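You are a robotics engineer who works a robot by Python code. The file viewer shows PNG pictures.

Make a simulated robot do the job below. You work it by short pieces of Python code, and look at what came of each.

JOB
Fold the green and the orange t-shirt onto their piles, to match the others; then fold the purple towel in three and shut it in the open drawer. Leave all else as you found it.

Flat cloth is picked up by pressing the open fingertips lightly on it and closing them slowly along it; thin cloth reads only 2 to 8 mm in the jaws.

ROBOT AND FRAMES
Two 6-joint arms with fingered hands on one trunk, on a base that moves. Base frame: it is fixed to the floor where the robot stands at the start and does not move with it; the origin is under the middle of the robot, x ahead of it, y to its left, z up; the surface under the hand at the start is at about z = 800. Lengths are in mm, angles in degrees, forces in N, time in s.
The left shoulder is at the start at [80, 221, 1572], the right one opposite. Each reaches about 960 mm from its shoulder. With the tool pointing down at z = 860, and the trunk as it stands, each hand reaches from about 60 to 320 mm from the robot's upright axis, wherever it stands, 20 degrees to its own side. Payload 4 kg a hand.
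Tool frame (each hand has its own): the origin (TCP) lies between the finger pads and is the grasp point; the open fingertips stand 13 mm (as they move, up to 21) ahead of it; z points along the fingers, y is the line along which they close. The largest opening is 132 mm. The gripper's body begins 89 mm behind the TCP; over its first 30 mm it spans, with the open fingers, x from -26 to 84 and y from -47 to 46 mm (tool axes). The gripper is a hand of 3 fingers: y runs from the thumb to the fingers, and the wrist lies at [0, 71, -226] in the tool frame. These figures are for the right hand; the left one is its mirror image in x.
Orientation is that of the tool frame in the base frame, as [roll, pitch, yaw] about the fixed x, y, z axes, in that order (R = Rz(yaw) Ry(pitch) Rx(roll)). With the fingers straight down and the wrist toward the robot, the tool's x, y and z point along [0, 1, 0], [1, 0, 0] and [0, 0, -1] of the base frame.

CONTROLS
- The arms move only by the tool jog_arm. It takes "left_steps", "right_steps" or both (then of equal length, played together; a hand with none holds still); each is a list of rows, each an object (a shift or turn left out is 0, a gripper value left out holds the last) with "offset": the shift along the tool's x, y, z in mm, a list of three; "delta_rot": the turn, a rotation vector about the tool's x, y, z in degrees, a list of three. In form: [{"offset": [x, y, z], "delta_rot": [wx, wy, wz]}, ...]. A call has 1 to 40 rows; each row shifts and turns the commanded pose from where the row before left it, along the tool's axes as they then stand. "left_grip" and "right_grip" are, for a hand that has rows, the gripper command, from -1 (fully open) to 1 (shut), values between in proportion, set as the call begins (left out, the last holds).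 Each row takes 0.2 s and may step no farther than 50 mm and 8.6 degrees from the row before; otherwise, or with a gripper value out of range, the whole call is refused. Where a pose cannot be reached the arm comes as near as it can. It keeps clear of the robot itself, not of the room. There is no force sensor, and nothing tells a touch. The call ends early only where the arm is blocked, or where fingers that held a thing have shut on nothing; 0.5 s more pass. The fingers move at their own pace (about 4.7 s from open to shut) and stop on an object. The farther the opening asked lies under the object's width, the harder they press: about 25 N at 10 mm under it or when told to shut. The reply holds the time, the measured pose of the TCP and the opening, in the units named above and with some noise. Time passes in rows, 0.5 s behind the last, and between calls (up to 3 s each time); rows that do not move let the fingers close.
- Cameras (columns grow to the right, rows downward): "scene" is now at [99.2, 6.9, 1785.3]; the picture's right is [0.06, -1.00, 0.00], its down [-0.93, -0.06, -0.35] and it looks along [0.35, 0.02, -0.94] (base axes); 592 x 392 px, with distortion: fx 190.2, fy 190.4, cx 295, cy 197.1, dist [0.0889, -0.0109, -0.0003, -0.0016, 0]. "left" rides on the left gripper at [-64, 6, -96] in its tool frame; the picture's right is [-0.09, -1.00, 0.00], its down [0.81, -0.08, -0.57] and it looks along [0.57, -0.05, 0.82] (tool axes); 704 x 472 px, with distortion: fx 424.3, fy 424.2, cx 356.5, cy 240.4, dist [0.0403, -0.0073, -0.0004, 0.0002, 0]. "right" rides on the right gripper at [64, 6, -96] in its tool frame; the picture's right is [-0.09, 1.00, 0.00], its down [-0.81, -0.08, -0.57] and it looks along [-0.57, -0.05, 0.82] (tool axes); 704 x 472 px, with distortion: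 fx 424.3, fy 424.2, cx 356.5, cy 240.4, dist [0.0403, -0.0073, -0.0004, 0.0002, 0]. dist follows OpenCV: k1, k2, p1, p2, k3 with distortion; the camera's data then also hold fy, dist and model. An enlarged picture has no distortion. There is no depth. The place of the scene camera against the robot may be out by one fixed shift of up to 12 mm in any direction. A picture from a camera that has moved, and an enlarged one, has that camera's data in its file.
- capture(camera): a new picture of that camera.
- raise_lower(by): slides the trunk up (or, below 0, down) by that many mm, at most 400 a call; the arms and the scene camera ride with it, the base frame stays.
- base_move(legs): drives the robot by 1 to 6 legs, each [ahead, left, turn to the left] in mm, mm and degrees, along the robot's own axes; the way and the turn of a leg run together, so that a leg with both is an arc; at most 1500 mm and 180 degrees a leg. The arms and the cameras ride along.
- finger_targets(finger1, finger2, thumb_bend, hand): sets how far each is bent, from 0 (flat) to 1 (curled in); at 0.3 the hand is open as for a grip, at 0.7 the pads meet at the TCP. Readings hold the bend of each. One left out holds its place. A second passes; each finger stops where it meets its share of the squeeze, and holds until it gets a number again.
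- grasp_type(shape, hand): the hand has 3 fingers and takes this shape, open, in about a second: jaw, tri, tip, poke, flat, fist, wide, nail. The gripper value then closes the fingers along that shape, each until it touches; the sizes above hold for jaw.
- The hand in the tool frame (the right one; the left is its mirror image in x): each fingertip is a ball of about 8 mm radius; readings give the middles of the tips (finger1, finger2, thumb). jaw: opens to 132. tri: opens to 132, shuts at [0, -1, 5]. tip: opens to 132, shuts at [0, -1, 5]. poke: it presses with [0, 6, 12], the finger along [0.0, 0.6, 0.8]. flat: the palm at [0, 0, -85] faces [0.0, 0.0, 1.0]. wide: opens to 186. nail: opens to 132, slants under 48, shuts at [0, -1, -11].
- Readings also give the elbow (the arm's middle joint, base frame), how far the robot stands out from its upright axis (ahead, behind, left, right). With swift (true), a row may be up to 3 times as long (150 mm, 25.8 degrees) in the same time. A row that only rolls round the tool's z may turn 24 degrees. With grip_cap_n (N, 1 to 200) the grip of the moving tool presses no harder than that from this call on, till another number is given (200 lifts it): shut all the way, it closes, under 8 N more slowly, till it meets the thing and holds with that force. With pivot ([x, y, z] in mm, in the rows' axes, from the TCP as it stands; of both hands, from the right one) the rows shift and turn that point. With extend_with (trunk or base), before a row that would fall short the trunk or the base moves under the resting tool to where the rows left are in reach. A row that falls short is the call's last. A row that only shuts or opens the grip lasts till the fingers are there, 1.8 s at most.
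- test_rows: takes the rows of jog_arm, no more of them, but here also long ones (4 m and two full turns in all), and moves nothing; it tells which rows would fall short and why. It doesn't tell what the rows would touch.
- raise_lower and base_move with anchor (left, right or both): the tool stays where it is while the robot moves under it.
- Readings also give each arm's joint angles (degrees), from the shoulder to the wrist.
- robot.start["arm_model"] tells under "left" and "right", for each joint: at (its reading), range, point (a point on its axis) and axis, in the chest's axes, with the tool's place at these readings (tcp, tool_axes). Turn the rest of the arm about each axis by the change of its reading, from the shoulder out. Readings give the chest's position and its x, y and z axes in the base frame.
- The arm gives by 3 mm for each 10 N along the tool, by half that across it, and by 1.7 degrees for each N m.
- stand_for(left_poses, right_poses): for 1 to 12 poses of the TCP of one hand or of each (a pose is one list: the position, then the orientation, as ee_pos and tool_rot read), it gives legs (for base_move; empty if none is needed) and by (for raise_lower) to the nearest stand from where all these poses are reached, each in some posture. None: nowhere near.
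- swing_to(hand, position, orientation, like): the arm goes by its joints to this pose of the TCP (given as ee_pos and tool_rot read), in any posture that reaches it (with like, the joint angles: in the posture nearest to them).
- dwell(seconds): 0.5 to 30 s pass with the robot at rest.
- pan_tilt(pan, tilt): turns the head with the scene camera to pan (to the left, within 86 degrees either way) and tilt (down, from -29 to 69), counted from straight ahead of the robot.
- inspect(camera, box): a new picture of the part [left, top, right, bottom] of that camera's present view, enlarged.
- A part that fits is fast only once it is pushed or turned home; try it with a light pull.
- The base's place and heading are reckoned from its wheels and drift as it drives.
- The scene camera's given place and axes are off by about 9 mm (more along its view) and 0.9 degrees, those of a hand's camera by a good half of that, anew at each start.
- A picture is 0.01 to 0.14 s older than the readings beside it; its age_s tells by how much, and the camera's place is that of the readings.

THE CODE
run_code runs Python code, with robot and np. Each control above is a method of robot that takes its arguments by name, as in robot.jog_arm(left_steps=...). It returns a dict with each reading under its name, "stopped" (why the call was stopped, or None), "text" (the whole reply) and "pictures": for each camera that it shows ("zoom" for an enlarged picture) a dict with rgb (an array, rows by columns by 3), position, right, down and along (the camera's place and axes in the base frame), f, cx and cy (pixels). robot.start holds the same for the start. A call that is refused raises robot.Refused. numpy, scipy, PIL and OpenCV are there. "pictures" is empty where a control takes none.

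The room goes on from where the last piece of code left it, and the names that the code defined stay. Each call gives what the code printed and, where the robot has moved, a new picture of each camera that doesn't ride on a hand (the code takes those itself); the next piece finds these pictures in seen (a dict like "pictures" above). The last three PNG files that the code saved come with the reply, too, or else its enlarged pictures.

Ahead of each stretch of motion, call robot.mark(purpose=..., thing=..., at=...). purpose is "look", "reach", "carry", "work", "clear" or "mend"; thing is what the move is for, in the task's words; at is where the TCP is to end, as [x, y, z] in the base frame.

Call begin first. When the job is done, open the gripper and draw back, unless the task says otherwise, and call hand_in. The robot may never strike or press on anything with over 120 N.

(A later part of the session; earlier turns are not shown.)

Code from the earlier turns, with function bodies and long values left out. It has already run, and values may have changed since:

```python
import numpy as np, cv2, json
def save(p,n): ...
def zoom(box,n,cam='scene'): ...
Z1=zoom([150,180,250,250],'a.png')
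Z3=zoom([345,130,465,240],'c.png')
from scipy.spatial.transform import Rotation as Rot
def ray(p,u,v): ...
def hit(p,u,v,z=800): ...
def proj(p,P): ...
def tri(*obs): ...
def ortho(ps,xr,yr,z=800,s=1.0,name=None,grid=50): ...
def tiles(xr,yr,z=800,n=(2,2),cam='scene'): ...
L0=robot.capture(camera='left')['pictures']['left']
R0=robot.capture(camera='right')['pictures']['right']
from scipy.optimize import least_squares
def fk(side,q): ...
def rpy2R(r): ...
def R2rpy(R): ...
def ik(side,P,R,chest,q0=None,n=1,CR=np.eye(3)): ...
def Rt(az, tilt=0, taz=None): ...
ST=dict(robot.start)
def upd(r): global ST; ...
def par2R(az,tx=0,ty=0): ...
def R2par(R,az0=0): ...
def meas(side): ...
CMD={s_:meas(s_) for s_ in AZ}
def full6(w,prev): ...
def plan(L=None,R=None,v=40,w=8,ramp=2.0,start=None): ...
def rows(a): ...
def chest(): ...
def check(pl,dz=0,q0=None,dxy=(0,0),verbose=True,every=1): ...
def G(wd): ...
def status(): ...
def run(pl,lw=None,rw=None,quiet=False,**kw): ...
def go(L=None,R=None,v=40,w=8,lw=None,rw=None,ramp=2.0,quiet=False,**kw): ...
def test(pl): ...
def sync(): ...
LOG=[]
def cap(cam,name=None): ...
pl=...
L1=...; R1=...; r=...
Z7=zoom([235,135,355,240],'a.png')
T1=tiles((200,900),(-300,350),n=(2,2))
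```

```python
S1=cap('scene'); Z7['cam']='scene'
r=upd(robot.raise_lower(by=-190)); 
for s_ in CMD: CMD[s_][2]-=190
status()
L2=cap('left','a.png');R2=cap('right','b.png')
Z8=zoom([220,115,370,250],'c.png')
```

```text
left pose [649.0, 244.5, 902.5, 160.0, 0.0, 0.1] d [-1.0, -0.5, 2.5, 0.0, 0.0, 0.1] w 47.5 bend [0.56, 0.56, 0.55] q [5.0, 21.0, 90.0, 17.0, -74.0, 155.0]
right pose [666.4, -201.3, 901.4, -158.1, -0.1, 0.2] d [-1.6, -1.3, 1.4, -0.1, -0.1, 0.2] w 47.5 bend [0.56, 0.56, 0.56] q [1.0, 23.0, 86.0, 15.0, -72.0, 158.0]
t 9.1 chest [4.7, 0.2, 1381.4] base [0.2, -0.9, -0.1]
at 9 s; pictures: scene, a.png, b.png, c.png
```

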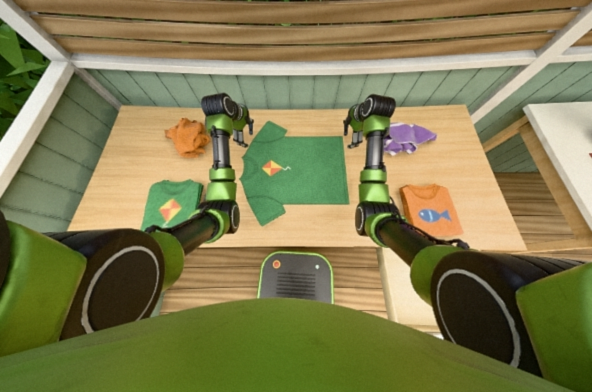

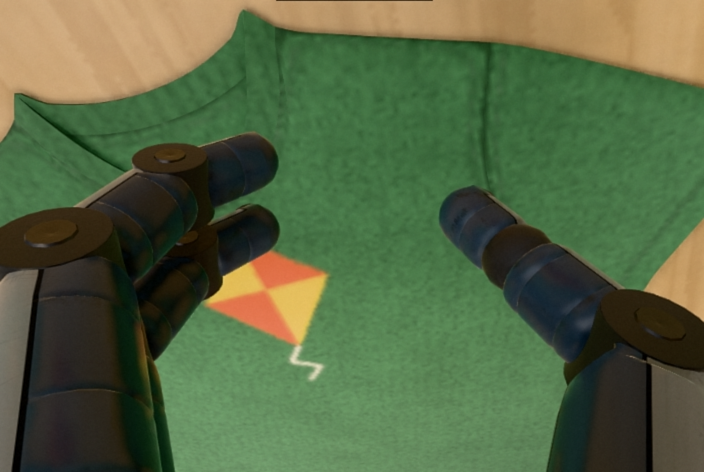

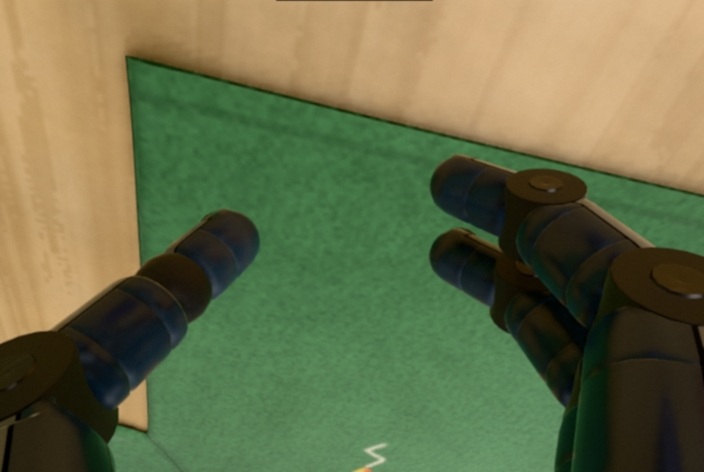

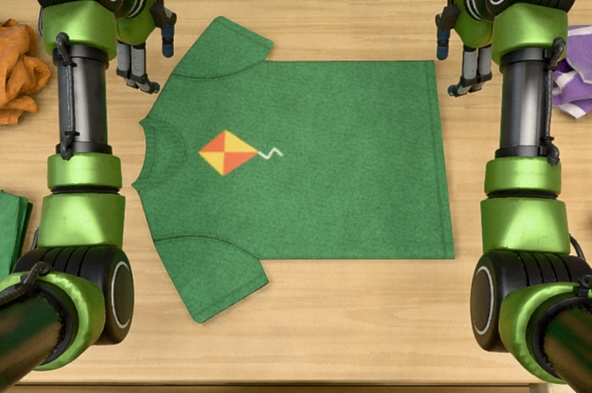

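```python
ZP1=zoom([125,165,225,245],'a.png'); ZP2=zoom([385,170,485,250],'b.png')
OBS={
'hemN':[('s',Z7,464,303),('s',Z8,454,258),('l',L1,278,397),('r',R1,644,111),('r',R0,236,362)],
'hemF':[('s',Z7,446,83),('s',Z8,433,60),('l',L1,519,350),('r',R1,233,2),('r',R0,569,333),('r',R2,126,56)],
'kB':[('s',Z7,257,186),('s',Z8,258,152),('l',L1,317,206),('r',R1,365,312),('r',R0,358,59),('l',L2,300,346)],
'kF':[('s',Z7,221,161),('s',Z8,226,129),('l',L1,338,150),('r',R1,322,337),('l',L2,329,274)],
'kC':[('s',Z7,220,186),('s',Z8,224,152.5),('l',L1,300,160),('r',R1,353,341),('l',L2,268,291)],
'nN':[('s',Z7,121,222),('s',Z8,132,186),('l',L1,165,24),('r',R1,368,408),('l',L2,16,93)],
'nF':[('s',Z7,128,152),('s',Z8,139,122),('r',R1,292,398),('l',L2,244,10)],
'uF':[('s',Z7,264,83),('s',Z8,265,60),('l',L1,493,162),('r',R2,148,432),('r',R0,637,24)],
'uN':[('s',Z7,258,303),('s',Z8,260,259),('r',R0,114,104)],
'sF2':[('s',Z7,273,64),('s',Z8,273,42),('l',L1,532,166)],
'sN2':[('s',Z7,269,328),('s',Z8,269,282),('r',R0,75,130)],
}
def corr(p,c):
    q=dict(p); A=np.stack([p['right'],p['down'],p['along']],1).astype(float)
    U,_,Vt=np.linalg.svd(A); A=U@Vt
    q['position']=np.array(p['position'])+A@c[:3]; B=A@Rot.from_rotvec(np.radians(c[3:])).as_matrix()
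    q['right'],q['down'],q['along']=B.T; return q
names=list(OBS)
TIPS=[('l',L2,'left',[(247,163),(252,230),(470,216)]),('r',R2,'right',[(461,186),(456,254),(229,240)])]
def res(x,show=False):
    C={'s':x[:6],'l':x[6:12],'r':x[12:18]}; h=x[18]; out=[]
    for i,n in enumerate(names):
        P=np.r_[x[19+2*i:21+2*i],h]
        for c,p,u,v in OBS[n]:
            e=proj(corr(p,C[c]),P)-[u,v]; out+=list(e/1.2)
            if show and np.abs(e).max()>2: print(n,c,e.round(1))
    for c,p,side,uv in TIPS:
        Rr=rpy2R(p['st'][side+'_tool_rot']); P0=np.array(p['st'][side+'_ee_pos'])
        t=np.array([[-12,32,5],[12,32,5],[0,-32.7,4.4]]) if side=='left' else np.array([[12,32,5],[-12,32,5],[0,-32.7,4.4]])
        for a,b in zip(t,uv):
            e=proj(corr(p,C[c]),P0+Rr@a)-b; out+=list(e/4)
            if show: print('tip',c,e.round(1))
    out+=list(x[:3]/9)+list(x[3:6]/0.7)+list(x[6:9]/3.5)+list(x[9:12]/0.4)+list(x[12:15]/3.5)+list(x[15:18]/0.4)
    return np.array(out)
x0=np.r_[np.zeros(18),803,np.concatenate([hit(OBS[n][0][1],*OBS[n][0][2:])[:2] for n in names])]
so=least_squares(res,x0); x=so.x; res(x,True)
print(x[:18].reshape(3,6).round(2),'h',x[18],'sd',np.sqrt(np.diag(np.linalg.inv(so.jac.T@so.jac)))[18], 'cost',so.cost)
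for i,n in enumerate(names): print(n,x[19+2*i:21+2*i].round(1))
CAL={'scene':x[:6].copy(),'left':x[6:12].copy(),'right':x[12:18].copy()}
```

```text
kF r [-0.  -2.5]
tip l [ 1.2 -2.2]
tip l [1.1 3.6]
tip l [2.7 1.1]
tip r [-1.9 -3.6]
tip r [-0.8  2.1]
tip r [-2.9 -0.1]
[[  3.41 -11.5    1.02   0.71  -0.25   0.46]
 [ -1.27   1.71  -5.27  -0.55  -0.15   0.26]
 [  3.85  -2.98   0.95   0.15   0.02  -0.12]] h 802.7319492289748 sd 1.1094638364103324 cost 24.83454498816415
hemN [ 399.2 -216.5]
hemF [ 761.9 -198.7]
kB [564.5  91.1]
kF [604.1 148.3]
kC [562.9 145.9]
nN [497.6 288.1]
nF [612.5 293.9]
uF [748.1  93.8]
uN [383.7  75.3]
sF2 [785.4  80.7]
sN2 [347.1  58.7]
at 9 s; pictures: a.png, b.png
```

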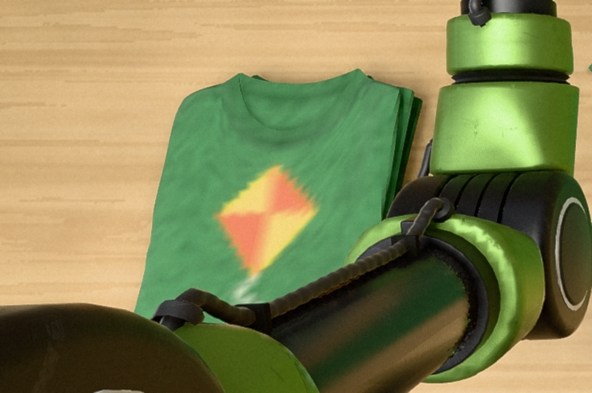

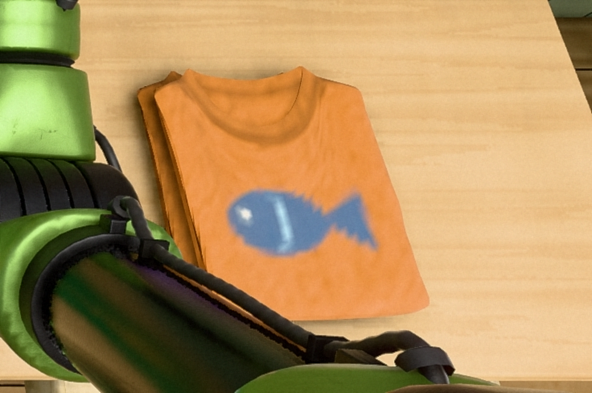

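```python
def cap(cam,name=None):
    p=corr(robot.capture(camera=cam)['pictures'][cam],CAL[cam]); p['cam']=cam; p['st']={k:ST[k] for k in ST if k!='arm_model'}; LOG.append(p)
    if name: save(p,name)
    return p
def zoom(box,n=None,cam='scene'):
    p=corr(robot.inspect(camera=cam,box=[int(b) for b in box])['pictures']['zoom'],CAL[cam]); p['cam']=cam
    if n: save(p,n)
    return p
def tiles(xr,yr,z=803,n=(2,2),cam='scene'):
    base=cap(cam); ps=[base]
    xs=np.linspace(xr[0],xr[1],n[0]+1); ys=np.linspace(yr[0],yr[1],n[1]+1)
    h,w=base['rgb'].shape[:2]
    for i in range(n[0]):
        for j in range(n[1]):
            C=np.array([[xs[a],ys[b],z] for a in(i,i+1) for b in (j,j+1)])
            uv=proj(base,C); lo=uv.min(0)-6; hi=uv.max(0)+6
            box=[int(max(0,lo[0])),int(max(0,lo[1])),int(min(w,hi[0])),int(min(h,hi[1]))]
            if box[2]-box[0]<8 or box[3]-box[1]<8: continue
            ps.append(zoom(box,None,cam))
    return ps
def omap(xr,yr,name='a.png',z=803,s=1.3,n=(2,2),grid=50):
    T=tiles(xr,yr,z,n); ortho(T,xr,yr,z=z,s=s,name=name,grid=grid); return T
cs=lambda p:corr(p,CAL['scene'])
zp1,zp2,z1,z3,l0=cs(ZP1),cs(ZP2),cs(Z1),cs(Z3),corr(L0,CAL['left'])
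print('green neckL',tri((zp1,240,73),(z1,225,89),(l0,250,131)),'neckR',tri((zp1,360,69),(z1,337,85)),'kiteL',tri((zp1,215,217),(l0,555,126)))
print('orange neckR',tri((zp2,302,67),(z3,318,246)),'cornerR',tri((zp2,360,90),(z3,351,262)))
ortho([z1,zp1],(170,520),(380,700),z=835,s=2,name='a.png'); ortho(zp2,(200,550),(-700,-380),z=825,s=2,name='b.png')
ortho([corr(p,CAL['scene']) for p in T1],(200,900),(-300,350),z=803,s=1.3,name='c.png')
```

```text
green neckL (array([458.3, 581.7, 844.5]), [2.0, 3.0, 4.5]) neckR (array([476.3, 491.8, 819.9]), [0.6, 0.6]) kiteL (array([325.4, 568.2, 837. ]), [0.7, 0.7])
orange neckR (array([ 502.8, -570.1,  828.1]), [0.5, 0.5]) cornerR (array([ 474.4, -603.6,  844.2]), [0.4, 0.4])
at 9 s; pictures: a.png, b.png, c.png
```

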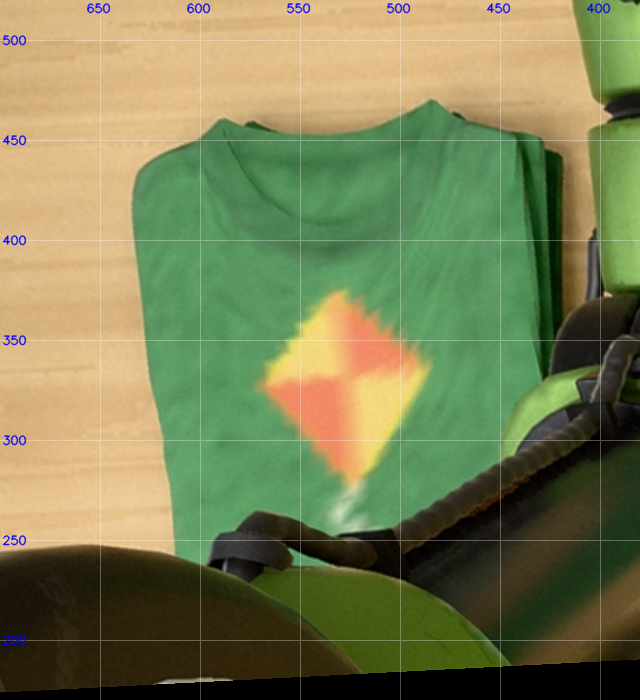

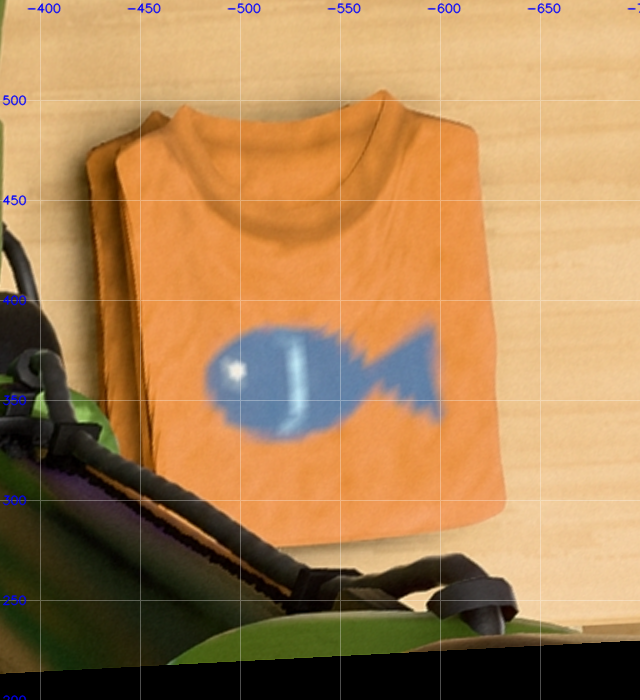

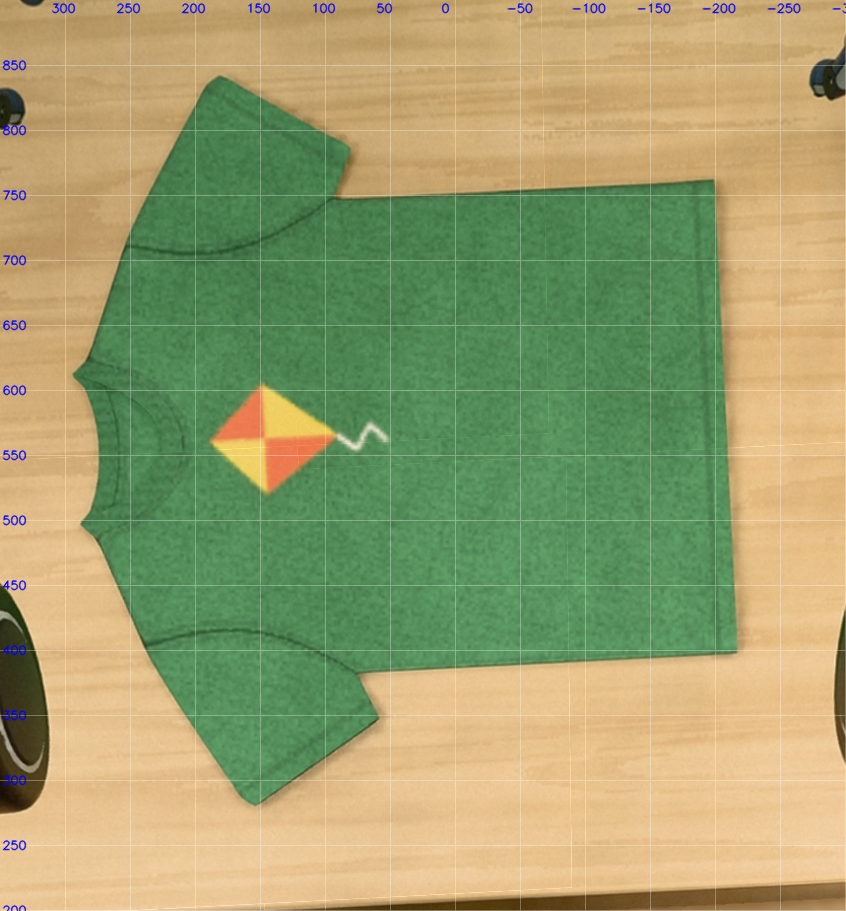

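```python
sync()
robot.mark(purpose='reach',thing='green t-shirt',at=[653,250,812])
r=go([[653,250,840],[653,250,812]],[[675,-178,840],[675,-178,812]],v=20)
print(ST['left_fingertips'],ST['right_fingertips'])
cap('left','a.png');cap('right','b.png');
```

```text
left pose [652.5, 249.7, 815.6, 160.1, 0.1, 0.1] d [-0.5, -0.3, 3.6, 0.1, 0.1, -0.0] w 48.0 bend [0.56, 0.56, 0.55] q [6.0, 20.0, 76.0, 19.0, -60.0, 150.0]
right pose [674.6, -178.3, 815.8, -158.1, 0.1, 0.1] d [-0.4, -0.3, 3.8, -0.0, 0.1, -0.1] w 48.2 bend [0.55, 0.55, 0.56] q [-2.0, 24.0, 71.0, 16.0, -57.0, 156.0]
t 11.0 chest [1.1, 0.0, 1382.1] base [0.2, -0.9, -0.1]
[[-11.9, 31.3, 5.3], [12.3, 32.1, 5.5], [-0.5, -32.8, 4.8]] [[12.9, 32.3, 5.2], [-11.4, 31.5, 4.9], [0.3, -32.7, 3.8]]
at 11 s; pictures: scene, a.png, b.png
```

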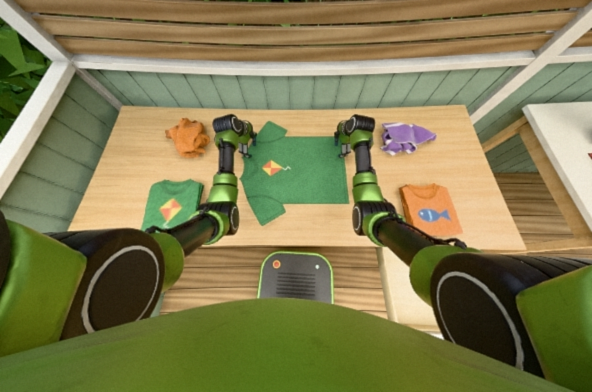

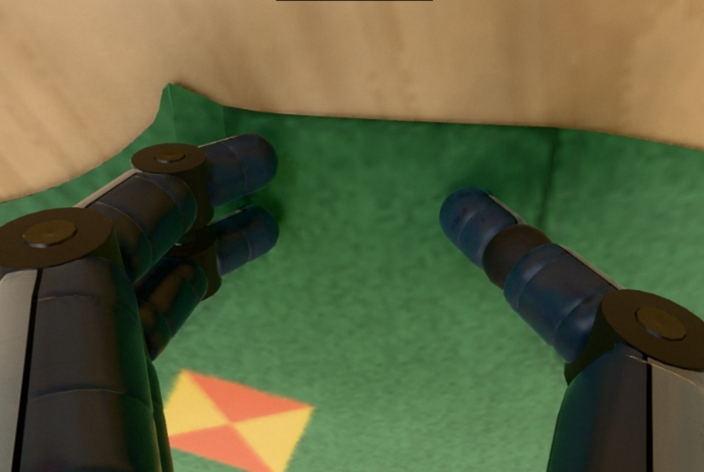

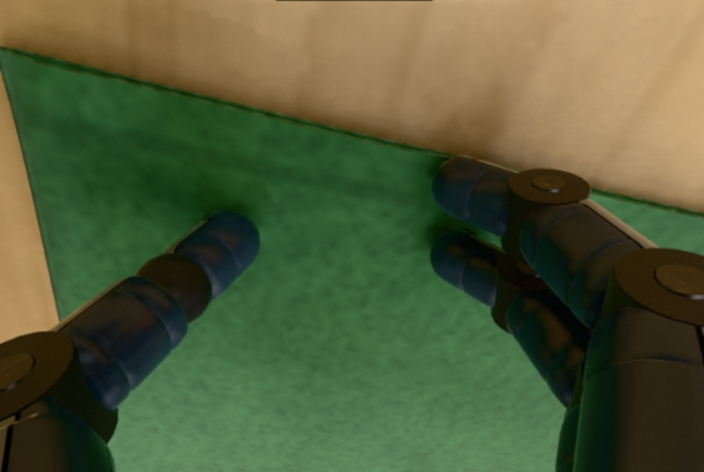

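```python
def hold(n=1,lw=None,rw=None,dz=0,**kw):
    pl={}
    for s_,g in(('left',lw),('right',rw)):
        if g is None: continue
        a=np.tile(CMD[s_],(n+1,1)); a[1:,2]+=dz; pl[s_]=a
    return run(pl,lw,rw,**kw)
r=hold(10,lw=0,rw=0,dz=1.5)
print(ST['left_fingertips'],ST['right_fingertips'])
cap('left','a.png');cap('right','b.png');zoom([220,105,380,240],'c.png');
```

```text
left pose [652.6, 249.4, 816.8, 160.0, 0.3, -0.0] d [-0.4, -0.6, 3.3, -0.0, 0.3, -0.1] w 0.0 bend [0.71, 0.7, 0.69] q [6.0, 20.0, 77.0, 19.0, -60.0, 150.0]
right pose [674.6, -178.5, 816.8, -158.1, 0.2, 0.3] d [-0.4, -0.5, 3.3, -0.0, 0.3, 0.1] w 0.0 bend [0.69, 0.69, 0.7] q [-2.0, 23.0, 71.0, 16.0, -57.0, 156.0]
t 13.6 chest [1.3, 0.1, 1381.8] base [0.1, -0.9, -0.1]
[[-12.5, 5.4, 6.6], [11.4, 6.9, 6.6], [-0.7, -13.5, 5.5]] [[11.7, 8.9, 6.3], [-12.1, 8.2, 6.4], [-0.2, -8.5, 5.3]]
at 14 s; pictures: scene, a.png, b.png, c.png
```

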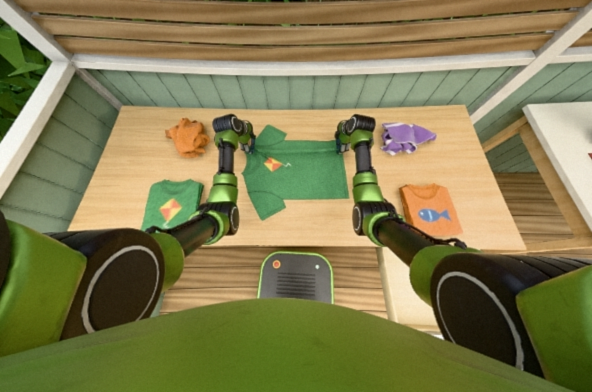

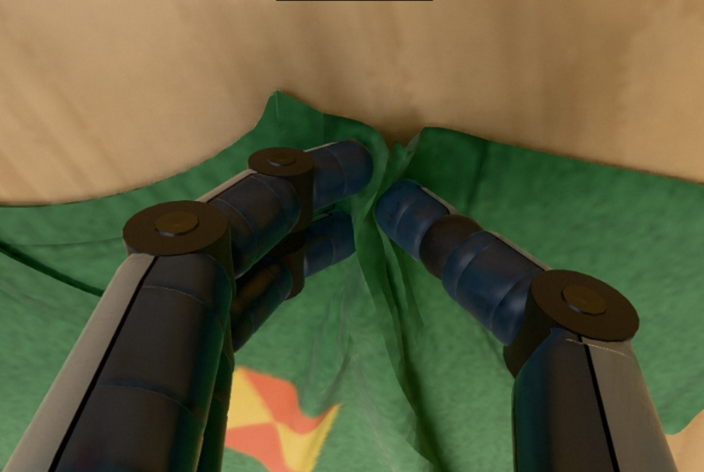

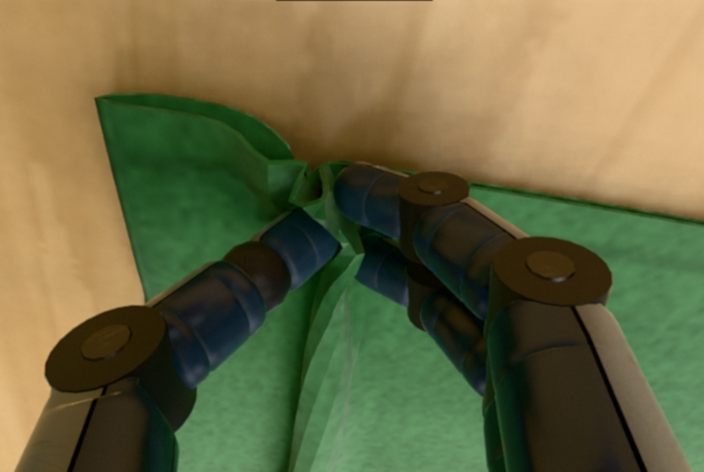

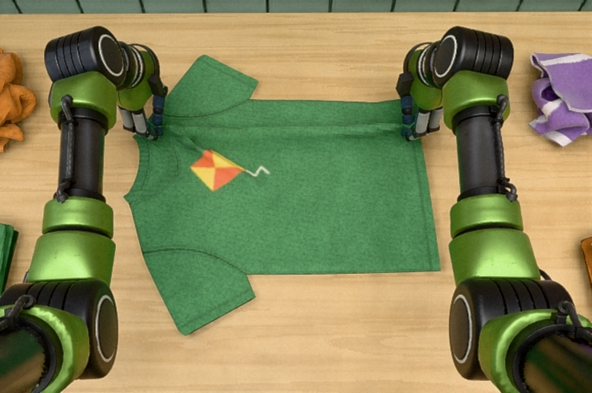

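```python
robot.mark(purpose='work',thing='green t-shirt',at=[370,250,820])
r=go([[653,251,860],[660,252,960]],[[675,-179,860],[682,-180,960]],v=30)
cap('left','a.png');cap('right','b.png');zoom([200,85,400,240],'c.png');
```

```text
left pose [660.0, 251.6, 959.4, 160.0, 0.1, 0.1] d [0.0, -0.4, -0.6, -0.0, 0.1, -0.0] w 0.0 bend [0.71, 0.72, 0.68] q [6.0, 25.0, 93.0, 17.0, -81.0, 157.0]
right pose [680.8, -179.8, 959.1, -158.1, -0.1, 0.2] d [-1.2, 0.2, -0.9, 0.0, 0.0, 0.0] w 0.0 bend [0.71, 0.71, 0.71] q [-2.0, 28.0, 89.0, 13.0, -78.0, 162.0]
t 15.9 chest [4.6, 0.3, 1381.7] base [0.2, -0.9, -0.1]
at 16 s; pictures: scene, a.png, b.png, c.png
```

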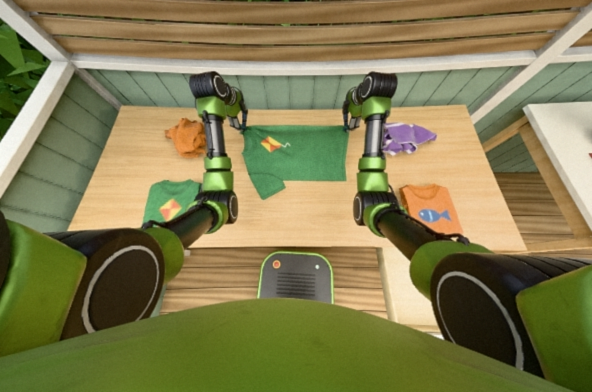

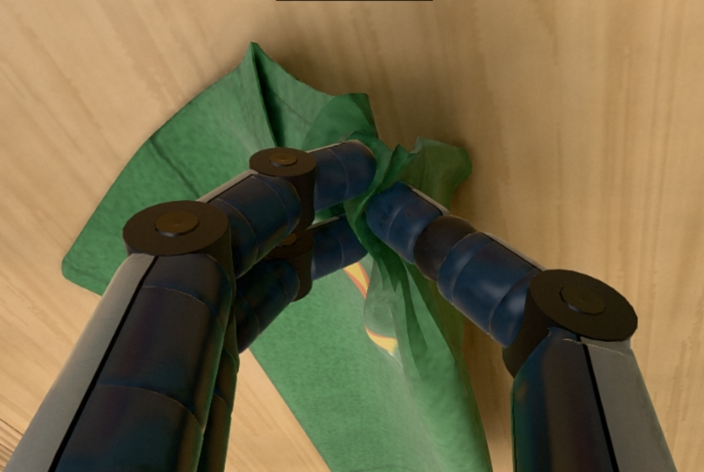

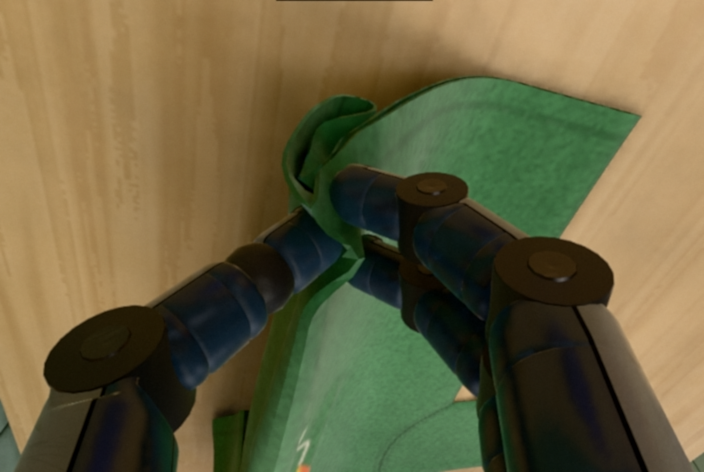

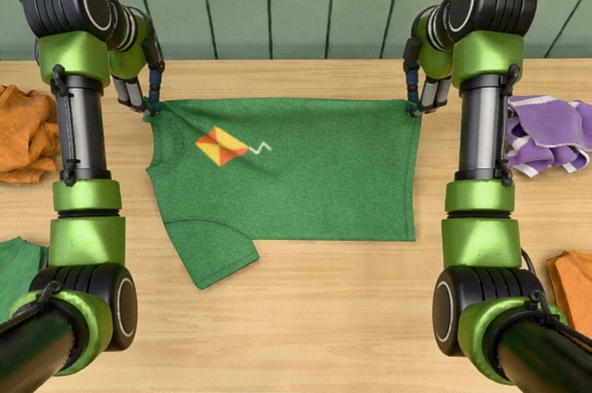

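```python
pl=plan([[700,252,1090,160,8,0],[745,252,1195,160,15,0]],[[722,-181,1090,-158,8,0],[767,-181,1195,-158,15,0]],v=32)
check(pl); r=run(pl)
cap('left','a.png');cap('right','b.png');zoom([190,30,410,220],'c.png');
```

```text
left n 10 maxerr 0.0 at 0 min [  6.  26.  92.  17. -89. 157.] max [  6.  47.  97.  18. -81. 160.] end [  6.  47.  94.  18. -89. 160.] maxstep 3.0
right n 10 maxerr 0.0 at 8 min [ -2.  29.  87.  13. -86. 162.] max [ -2.  49.  92.  13. -78. 163.] end [ -2.  49.  89.  13. -85. 163.] maxstep 3.0
left pose [744.1, 252.4, 1193.8, 159.9, 14.9, -0.1] d [-0.9, 0.4, -1.2, -0.1, -0.1, -0.1] w 0.0 bend [0.71, 0.72, 0.68] q [6.0, 47.0, 95.0, 18.0, -90.0, 160.0]
right pose [766.0, -180.2, 1194.7, -158.0, 15.1, 0.2] d [-1.0, 0.8, -0.3, -0.0, 0.1, 0.2] w 0.0 bend [0.71, 0.71, 0.71] q [-1.0, 49.0, 91.0, 13.0, -86.0, 163.0]
t 19.6 chest [5.4, 0.3, 1381.7] base [0.2, -0.9, -0.1]
at 20 s; pictures: scene, a.png, b.png, c.png
```

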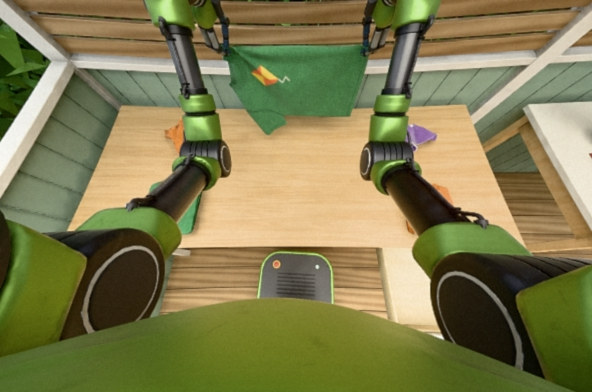

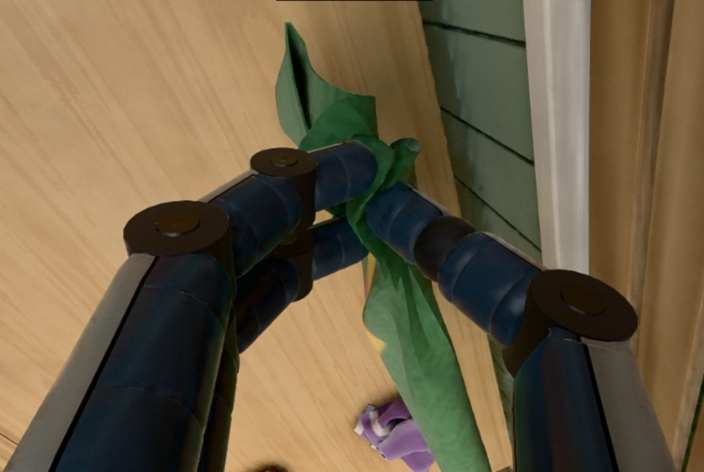

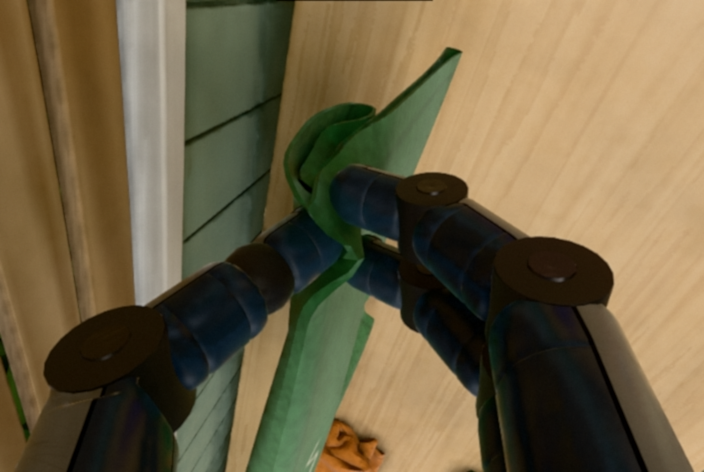

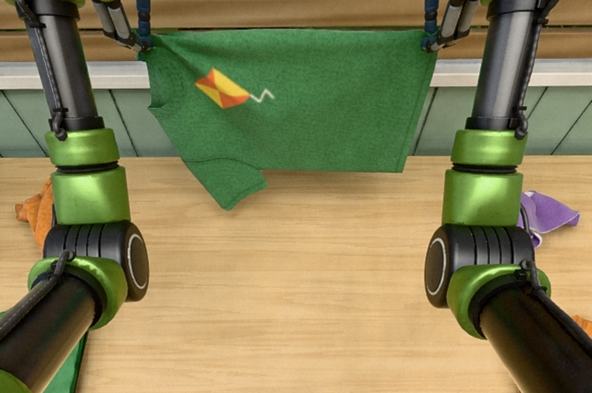

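```python
p=zoom([240,95,310,145],'a.png')
pz=zoom([190,30,410,220])
for uv in [(228,210),(266,186),(260,170),(402,172)]:
    o,d=ray(pz,*uv); print(uv,hit(pz,*uv,803).round(),[(o+d*(X-o[0])/d[0]).round() for X in (730,750)])
print(tri((pz,402,172),(LOG[-1],455,49)))
```

```text
(228, 210) [750. 176. 803.] [array([730., 171., 828.]), array([750., 176., 803.])]
(266, 186) [825.  91. 803.] [array([730.,  79., 909.]), array([750.,  82., 887.])]
(260, 170) [874. 110. 803.] [array([730.,  89., 953.]), array([750.,  92., 933.])]
(402, 172) [ 884. -239.  803.] [array([ 730., -191.,  962.]), array([ 750., -198.,  941.])]
(array([ 759.5, -200.6,  931.3]), [0.1, 0.1])
at 21 s; pictures: a.png
```

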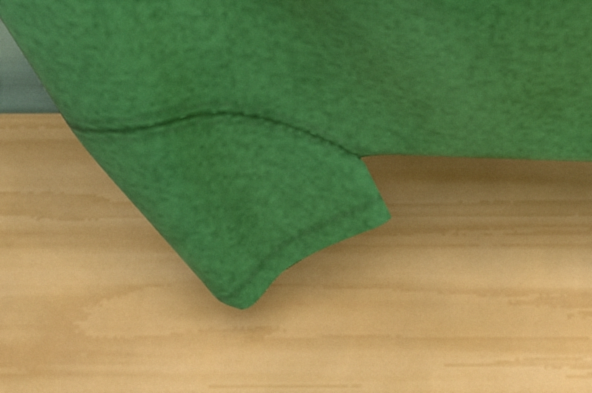

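```python
pl=plan([[690,252,1160,160,15,0],[530,252,1005,160,15,0],[400,252,870,160,20,0],[362,252,828,160,22,0]],
        [[712,-181,1160,-158,15,0],[552,-181,1005,-158,15,0],[422,-181,870,-158,20,0],[384,-181,828,-158,22,0]],v=30)
check(pl); r=robot.test_rows(**{s_+'_steps':rows(p) for s_,p in pl.items()}); print(r['text'][:300])
if 'would fall short' not in r['text']:
    r=run(pl)
    cap('left','a.png');cap('right','b.png');omap((250,850),(-300,350),'c.png');
```

```text
left n 20 maxerr 0.0 at 0 min [  6. -37.  94.  18. -92. 112.] max [ 23.  47. 132.  49. -45. 161.] end [ 23. -37. 125.  49. -45. 112.] maxstep 8.0
right n 20 maxerr 0.0 at 8 min [ -6. -35.  89.  12. -89. 150.] max [ -2.  49. 130.  18. -31. 164.] end [ -6. -35. 125.  18. -31. 150.] maxstep 7.0
left hand would fall short: row 17, 18, 19, 20 (row 17: the arm would meet the robot's body; short by 30.0 mm and 1.0 degrees; no clear posture reaches the last pose from here; it does with the base 71.0 mm ahead and 71.0 to the left; it does with the tool turned by [5.0, 14.0, 2.0] degrees about th
at 21 s; pictures: scene
```

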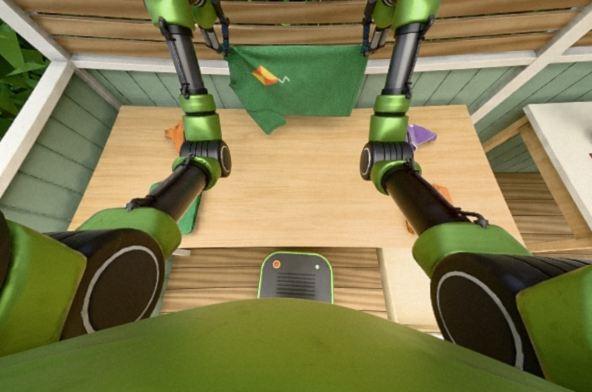

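```python
def ok(pl,show=True):
    N=len(next(iter(pl.values())))
    if N>41:
        idx=np.unique(np.round(np.linspace(0,N-1,41)).astype(int)); pl={s_:p[idx] for s_,p in pl.items()}
    r=robot.test_rows(**{s_+'_steps':rows(p) for s_,p in pl.items()})
    bad=[l for l in r['text'].split('\n') if 'fall short' in l]
    if bad and show: print('\n'.join(b[:330] for b in bad))
    return not bad
for xe,t,az in[(385,10,160),(385,15,160),(385,20,160),(370,10,160),(400,20,160)]:
    pl=plan([[705,252,1160,160,15,0],[545,252,1005,160,12,0],[xe+30,252,870,az,t,0],[xe,252,826,az,t,0]],
        [[727,-181,1160,-158,15,0],[567,-181,1005,-158,12,0],[xe+52,-181,870,-158,t,0],[xe+22,-181,826,-158,t,0]],v=30)
    print(xe,t,az,ok(pl))
```

```text
left hand would fall short: row 19, 20 (row 19: the arm would meet the robot's body; short by 8.0 mm and 0.0 degrees; the last pose is in reach with the trunk moved by -100.0 mm; with extend_with the robot looks for a place from which the rows are in reach)
385 10 160 False
left hand would fall short: row 18, 19, 20 (row 18: the arm would meet the robot's body; short by 17.0 mm and 0.0 degrees; the last pose is in reach with the trunk moved by 200.0 mm; with extend_with the robot looks for a place from which the rows are in reach)
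385 15 160 False
left hand would fall short: row 17, 18, 19, 20 (row 17: the arm would meet the robot's body; short by 13.0 mm and 0.0 degrees; the last pose is in reach with the trunk moved by 200.0 mm; with extend_with the robot looks for a place from which the rows are in reach)
385 20 160 False
left hand would fall short: row 18, 19, 20 (row 18: the arm would meet the robot's body; short by 10.0 mm and 0.0 degrees; the last pose is in reach with the trunk moved by 200.0 mm; with extend_with the robot looks for a place from which the rows are in reach)
370 10 160 False
left hand would fall short: row 17, 18, 19 (row 17: the arm would meet the robot's body; short by 19.0 mm and 0.0 degrees; the last pose is in reach with the trunk moved by 200.0 mm; with extend_with the robot looks for a place from which the rows are in reach)
400 20 160 False
at 21 s; pictures: scene
```

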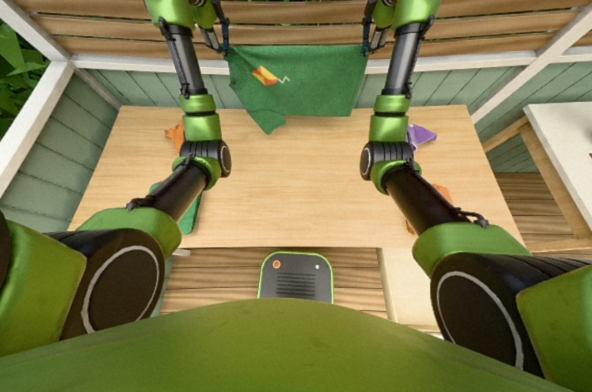

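```python
def laypl(xe,t,dy,az=160):
    return plan([[715,252+dy,1165,160,15,0],[550,252+dy,1005,160,12,0],[xe+30,252+dy,868,az,t,0],[xe,252+dy,826,az,t,0]],
        [[737,-181+dy,1165,-158,15,0],[572,-181+dy,1005,-158,12,0],[xe+52,-181+dy,868,-158,t,0],[xe+22,-181+dy,826,-158,t,0]],v=30)
for xe,t,dy,az in[(385,15,-35,160),(385,15,-35,166),(385,20,-40,166),(370,15,-40,166),(385,10,-35,160)]:
    print(xe,t,dy,az,ok(laypl(xe,t,dy,az)))
```

```text
385 15 -35 160 True
385 15 -35 166 True
385 20 -40 166 True
370 15 -40 166 True
385 10 -35 160 True
at 21 s; pictures: scene
```

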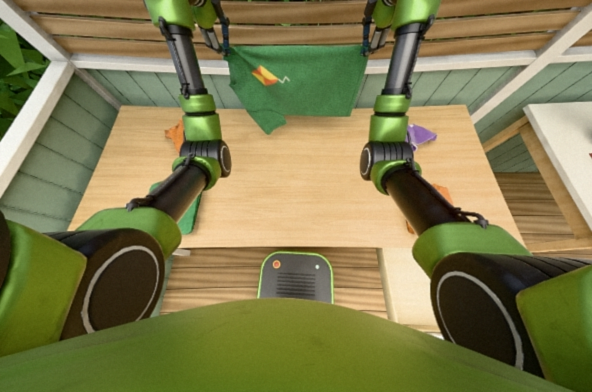

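```python
pl=laypl(372,18,-40,166)
if not ok(pl): pl=laypl(370,15,-40,166)
robot.mark(purpose='work',thing='green t-shirt',at=pl['left'][-1][:3].tolist())
r=run(pl)
cap('left','a.png');cap('right','b.png');omap((250,850),(-330,320),'c.png');
```

```text
left pose [370.7, 211.2, 825.4, 166.2, 18.0, 0.2] d [-1.3, -0.8, -0.6, 0.2, 0.0, 0.2] w 0.0 bend [0.71, 0.72, 0.68] q [2.0, -36.0, 126.0, 19.0, -35.0, 152.0]
right pose [393.3, -221.7, 824.7, -157.8, 18.1, 0.2] d [-0.7, -0.7, -1.3, 0.2, 0.1, 0.2] w 0.0 bend [0.71, 0.71, 0.71] q [9.0, -31.0, 124.0, 32.0, -43.0, 133.0]
t 25.9 chest [0.3, 0.0, 1381.7] base [0.2, -0.9, -0.1]
at 26 s; pictures: scene, a.png, b.png, c.png
```

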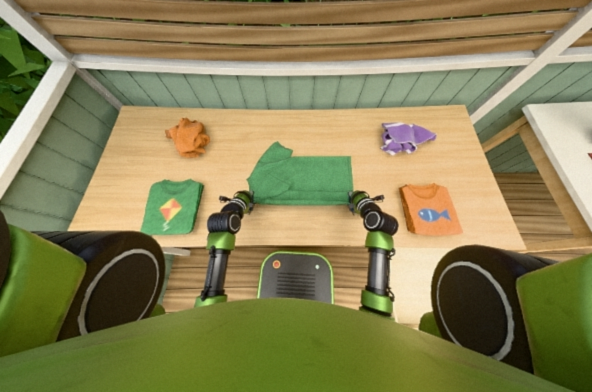

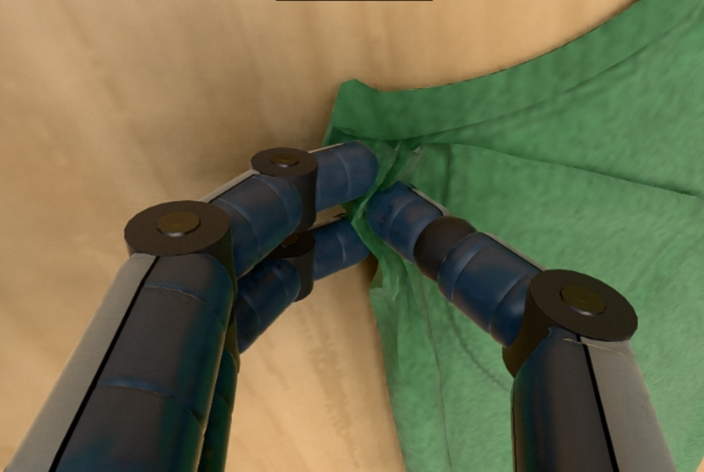

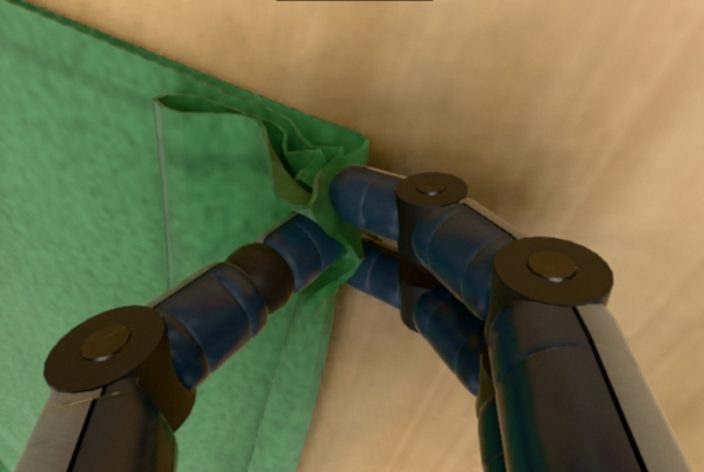

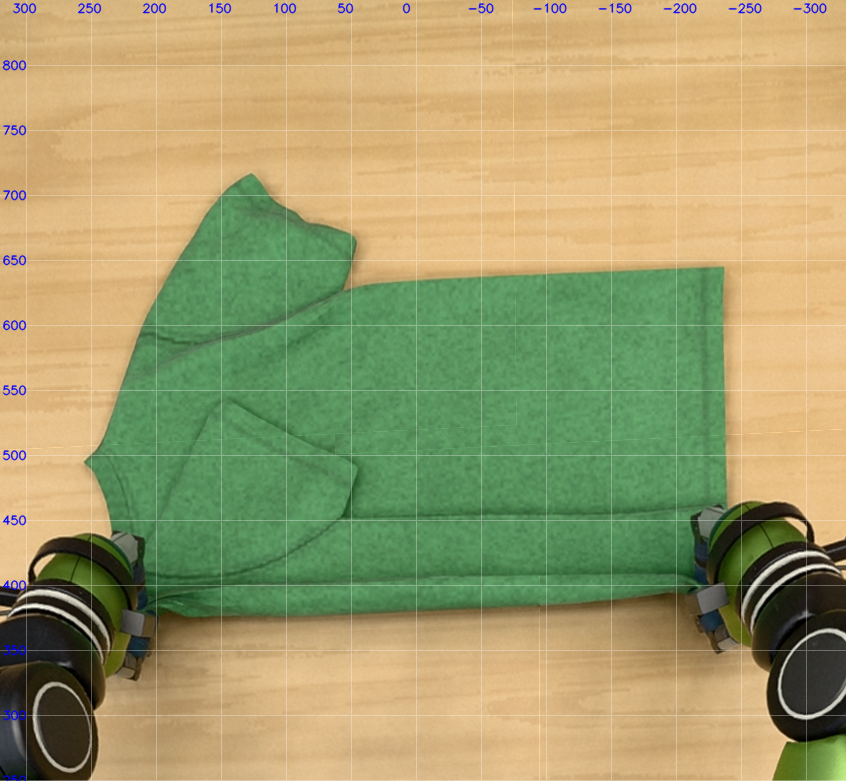

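```python
def seq(*pls):
    out={}
    for s_ in pls[0]: out[s_]=np.vstack([pls[0][s_]]+[p[s_][1:] for p in pls[1:]])
    return out
def end(pl): return {**CMD,**{s_:p[-1].copy() for s_,p in pl.items()}}
def still(st,n,sides=('left','right')): return {s_:np.tile(st[s_],(n+1,1)) for s_ in sides}
p0=still(CMD,2)
p1=plan([[352,212,826,166,14,0],[335,212,832,166,8,0]],[[374,-221,826,-158,14,0],[357,-221,832,-158,8,0]],v=10,w=3,ramp=1)
p2=plan([[360,205,885,164,4,0],[560,165,915,150,0,0],[690,135,885,140,0,0]],[[380,-221,885,-158,4,0],[530,-218,915,-158,0,0],[625,-214,885,-158,0,0]],start=end(p1))
pl=seq(p0,p1,p2); check(pl)
if ok(pl):
    robot.mark(purpose='clear',thing='green t-shirt',at=[335,212,885])
    run(seq(p0,p1),lw=40,rw=40,quiet=True)
    robot.mark(purpose='reach',thing='green t-shirt',at=[690,135,814])
    run(p2)
    cap('left','a.png');cap('right','b.png');omap((250,850),(-330,320),'c.png');
```

```text
left n 21 maxerr 0.0 at 11 min [ -4. -36.  72.  12. -81. 142.] max [  4.  30. 135.  24. -36. 162.] end [ -4.  30.  72.  24. -70. 142.] maxstep 10.0
right n 21 maxerr 0.0 at 21 min [  2. -31.  92.  16. -82. 135.] max [  8.  17. 133.  30. -43. 158.] end [  2.  17.  92.  16. -72. 156.] maxstep 8.0
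left pose [689.7, 134.2, 884.9, 140.1, 0.1, -0.2] d [-0.3, -0.8, -0.1, 0.1, 0.1, -0.2] w 40.8 bend [0.58, 0.58, 0.58] q [-4.0, 28.0, 75.0, 24.0, -70.0, 143.0]
right pose [625.0, -214.0, 884.3, -158.0, 0.2, -0.3] d [-0.0, 0.0, -0.7, 0.0, 0.2, -0.3] w 40.0 bend [0.58, 0.58, 0.58] q [2.0, 16.0, 94.0, 16.0, -72.0, 156.0]
t 33.4 chest [4.2, -0.2, 1381.7] base [0.2, -0.9, -0.1]
at 33 s; pictures: scene, a.png, b.png, c.png
```

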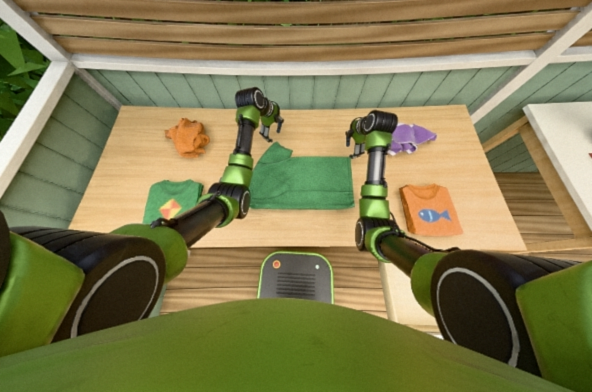

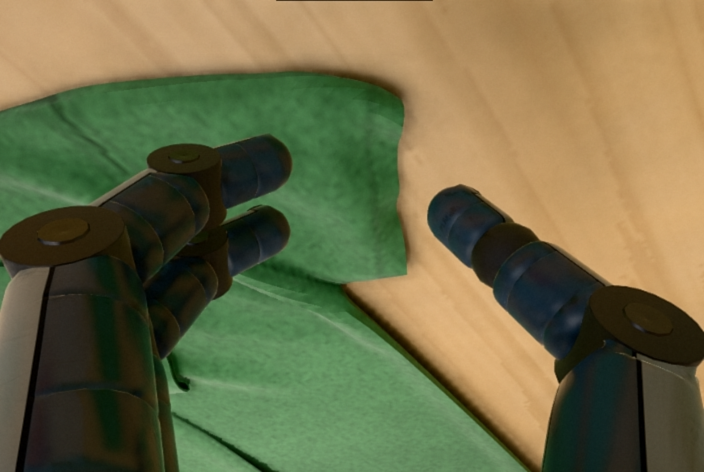

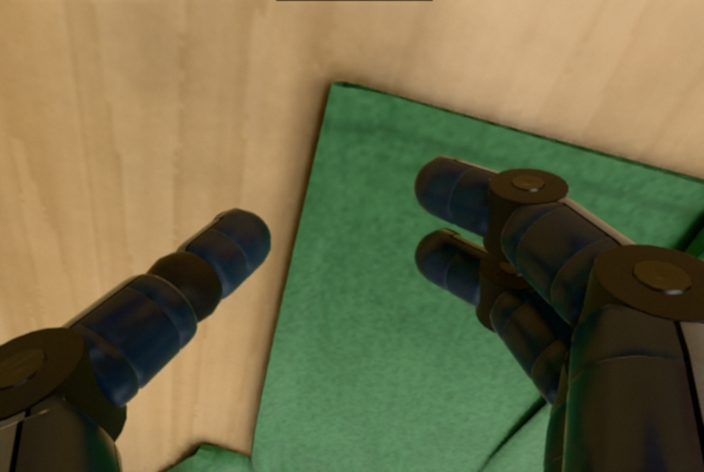

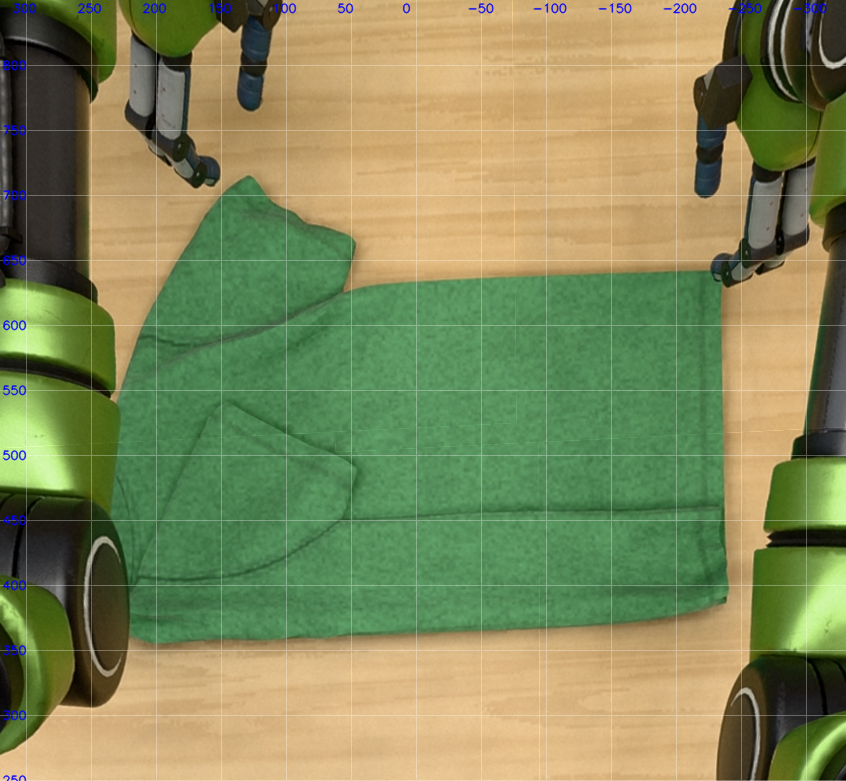

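```python
pl=plan([[682,136,840,150,0,0],[681,136,813.5,150,0,0]],[[615,-208,840,-164,0,0],[614,-208,813.5,-164,0,0]],v=22)
if ok(pl):
    run(pl); hold(8,lw=0,rw=0)
    cap('left','a.png');cap('right','b.png');omap((250,850),(-330,320),'c.png');
```

```text
left pose [680.9, 135.2, 815.4, 149.8, -0.2, -0.2] d [-0.1, -0.8, 1.9, -0.2, -0.2, -0.2] w 41.0 bend [0.58, 0.58, 0.58] q [-5.0, 26.0, 67.0, 19.0, -58.0, 150.0]
right pose [613.9, -208.5, 815.6, -164.0, 0.3, -0.2] d [-0.1, -0.5, 2.1, 0.0, 0.3, -0.2] w 40.8 bend [0.58, 0.58, 0.58] q [1.0, 13.0, 86.0, 12.0, -61.0, 161.0]
t 35.1 chest [2.3, -0.0, 1381.9] base [0.2, -0.9, -0.1]
left pose [681.1, 135.8, 816.2, 149.9, 0.2, -0.1] d [0.1, -0.2, 2.7, -0.1, 0.2, -0.1] w 0.0 bend [0.69, 0.69, 0.7] q [-5.0, 26.0, 68.0, 19.0, -57.0, 150.0]
right pose [614.2, -208.4, 815.6, -164.1, 0.5, -0.2] d [0.2, -0.4, 2.1, -0.1, 0.5, -0.2] w 0.0 bend [0.7, 0.7, 0.7] q [1.0, 13.0, 87.0, 12.0, -60.0, 161.0]
t 39.1 chest [2.2, -0.1, 1381.7] base [0.2, -0.9, -0.1]
at 39 s; pictures: scene, a.png, b.png, c.png
```

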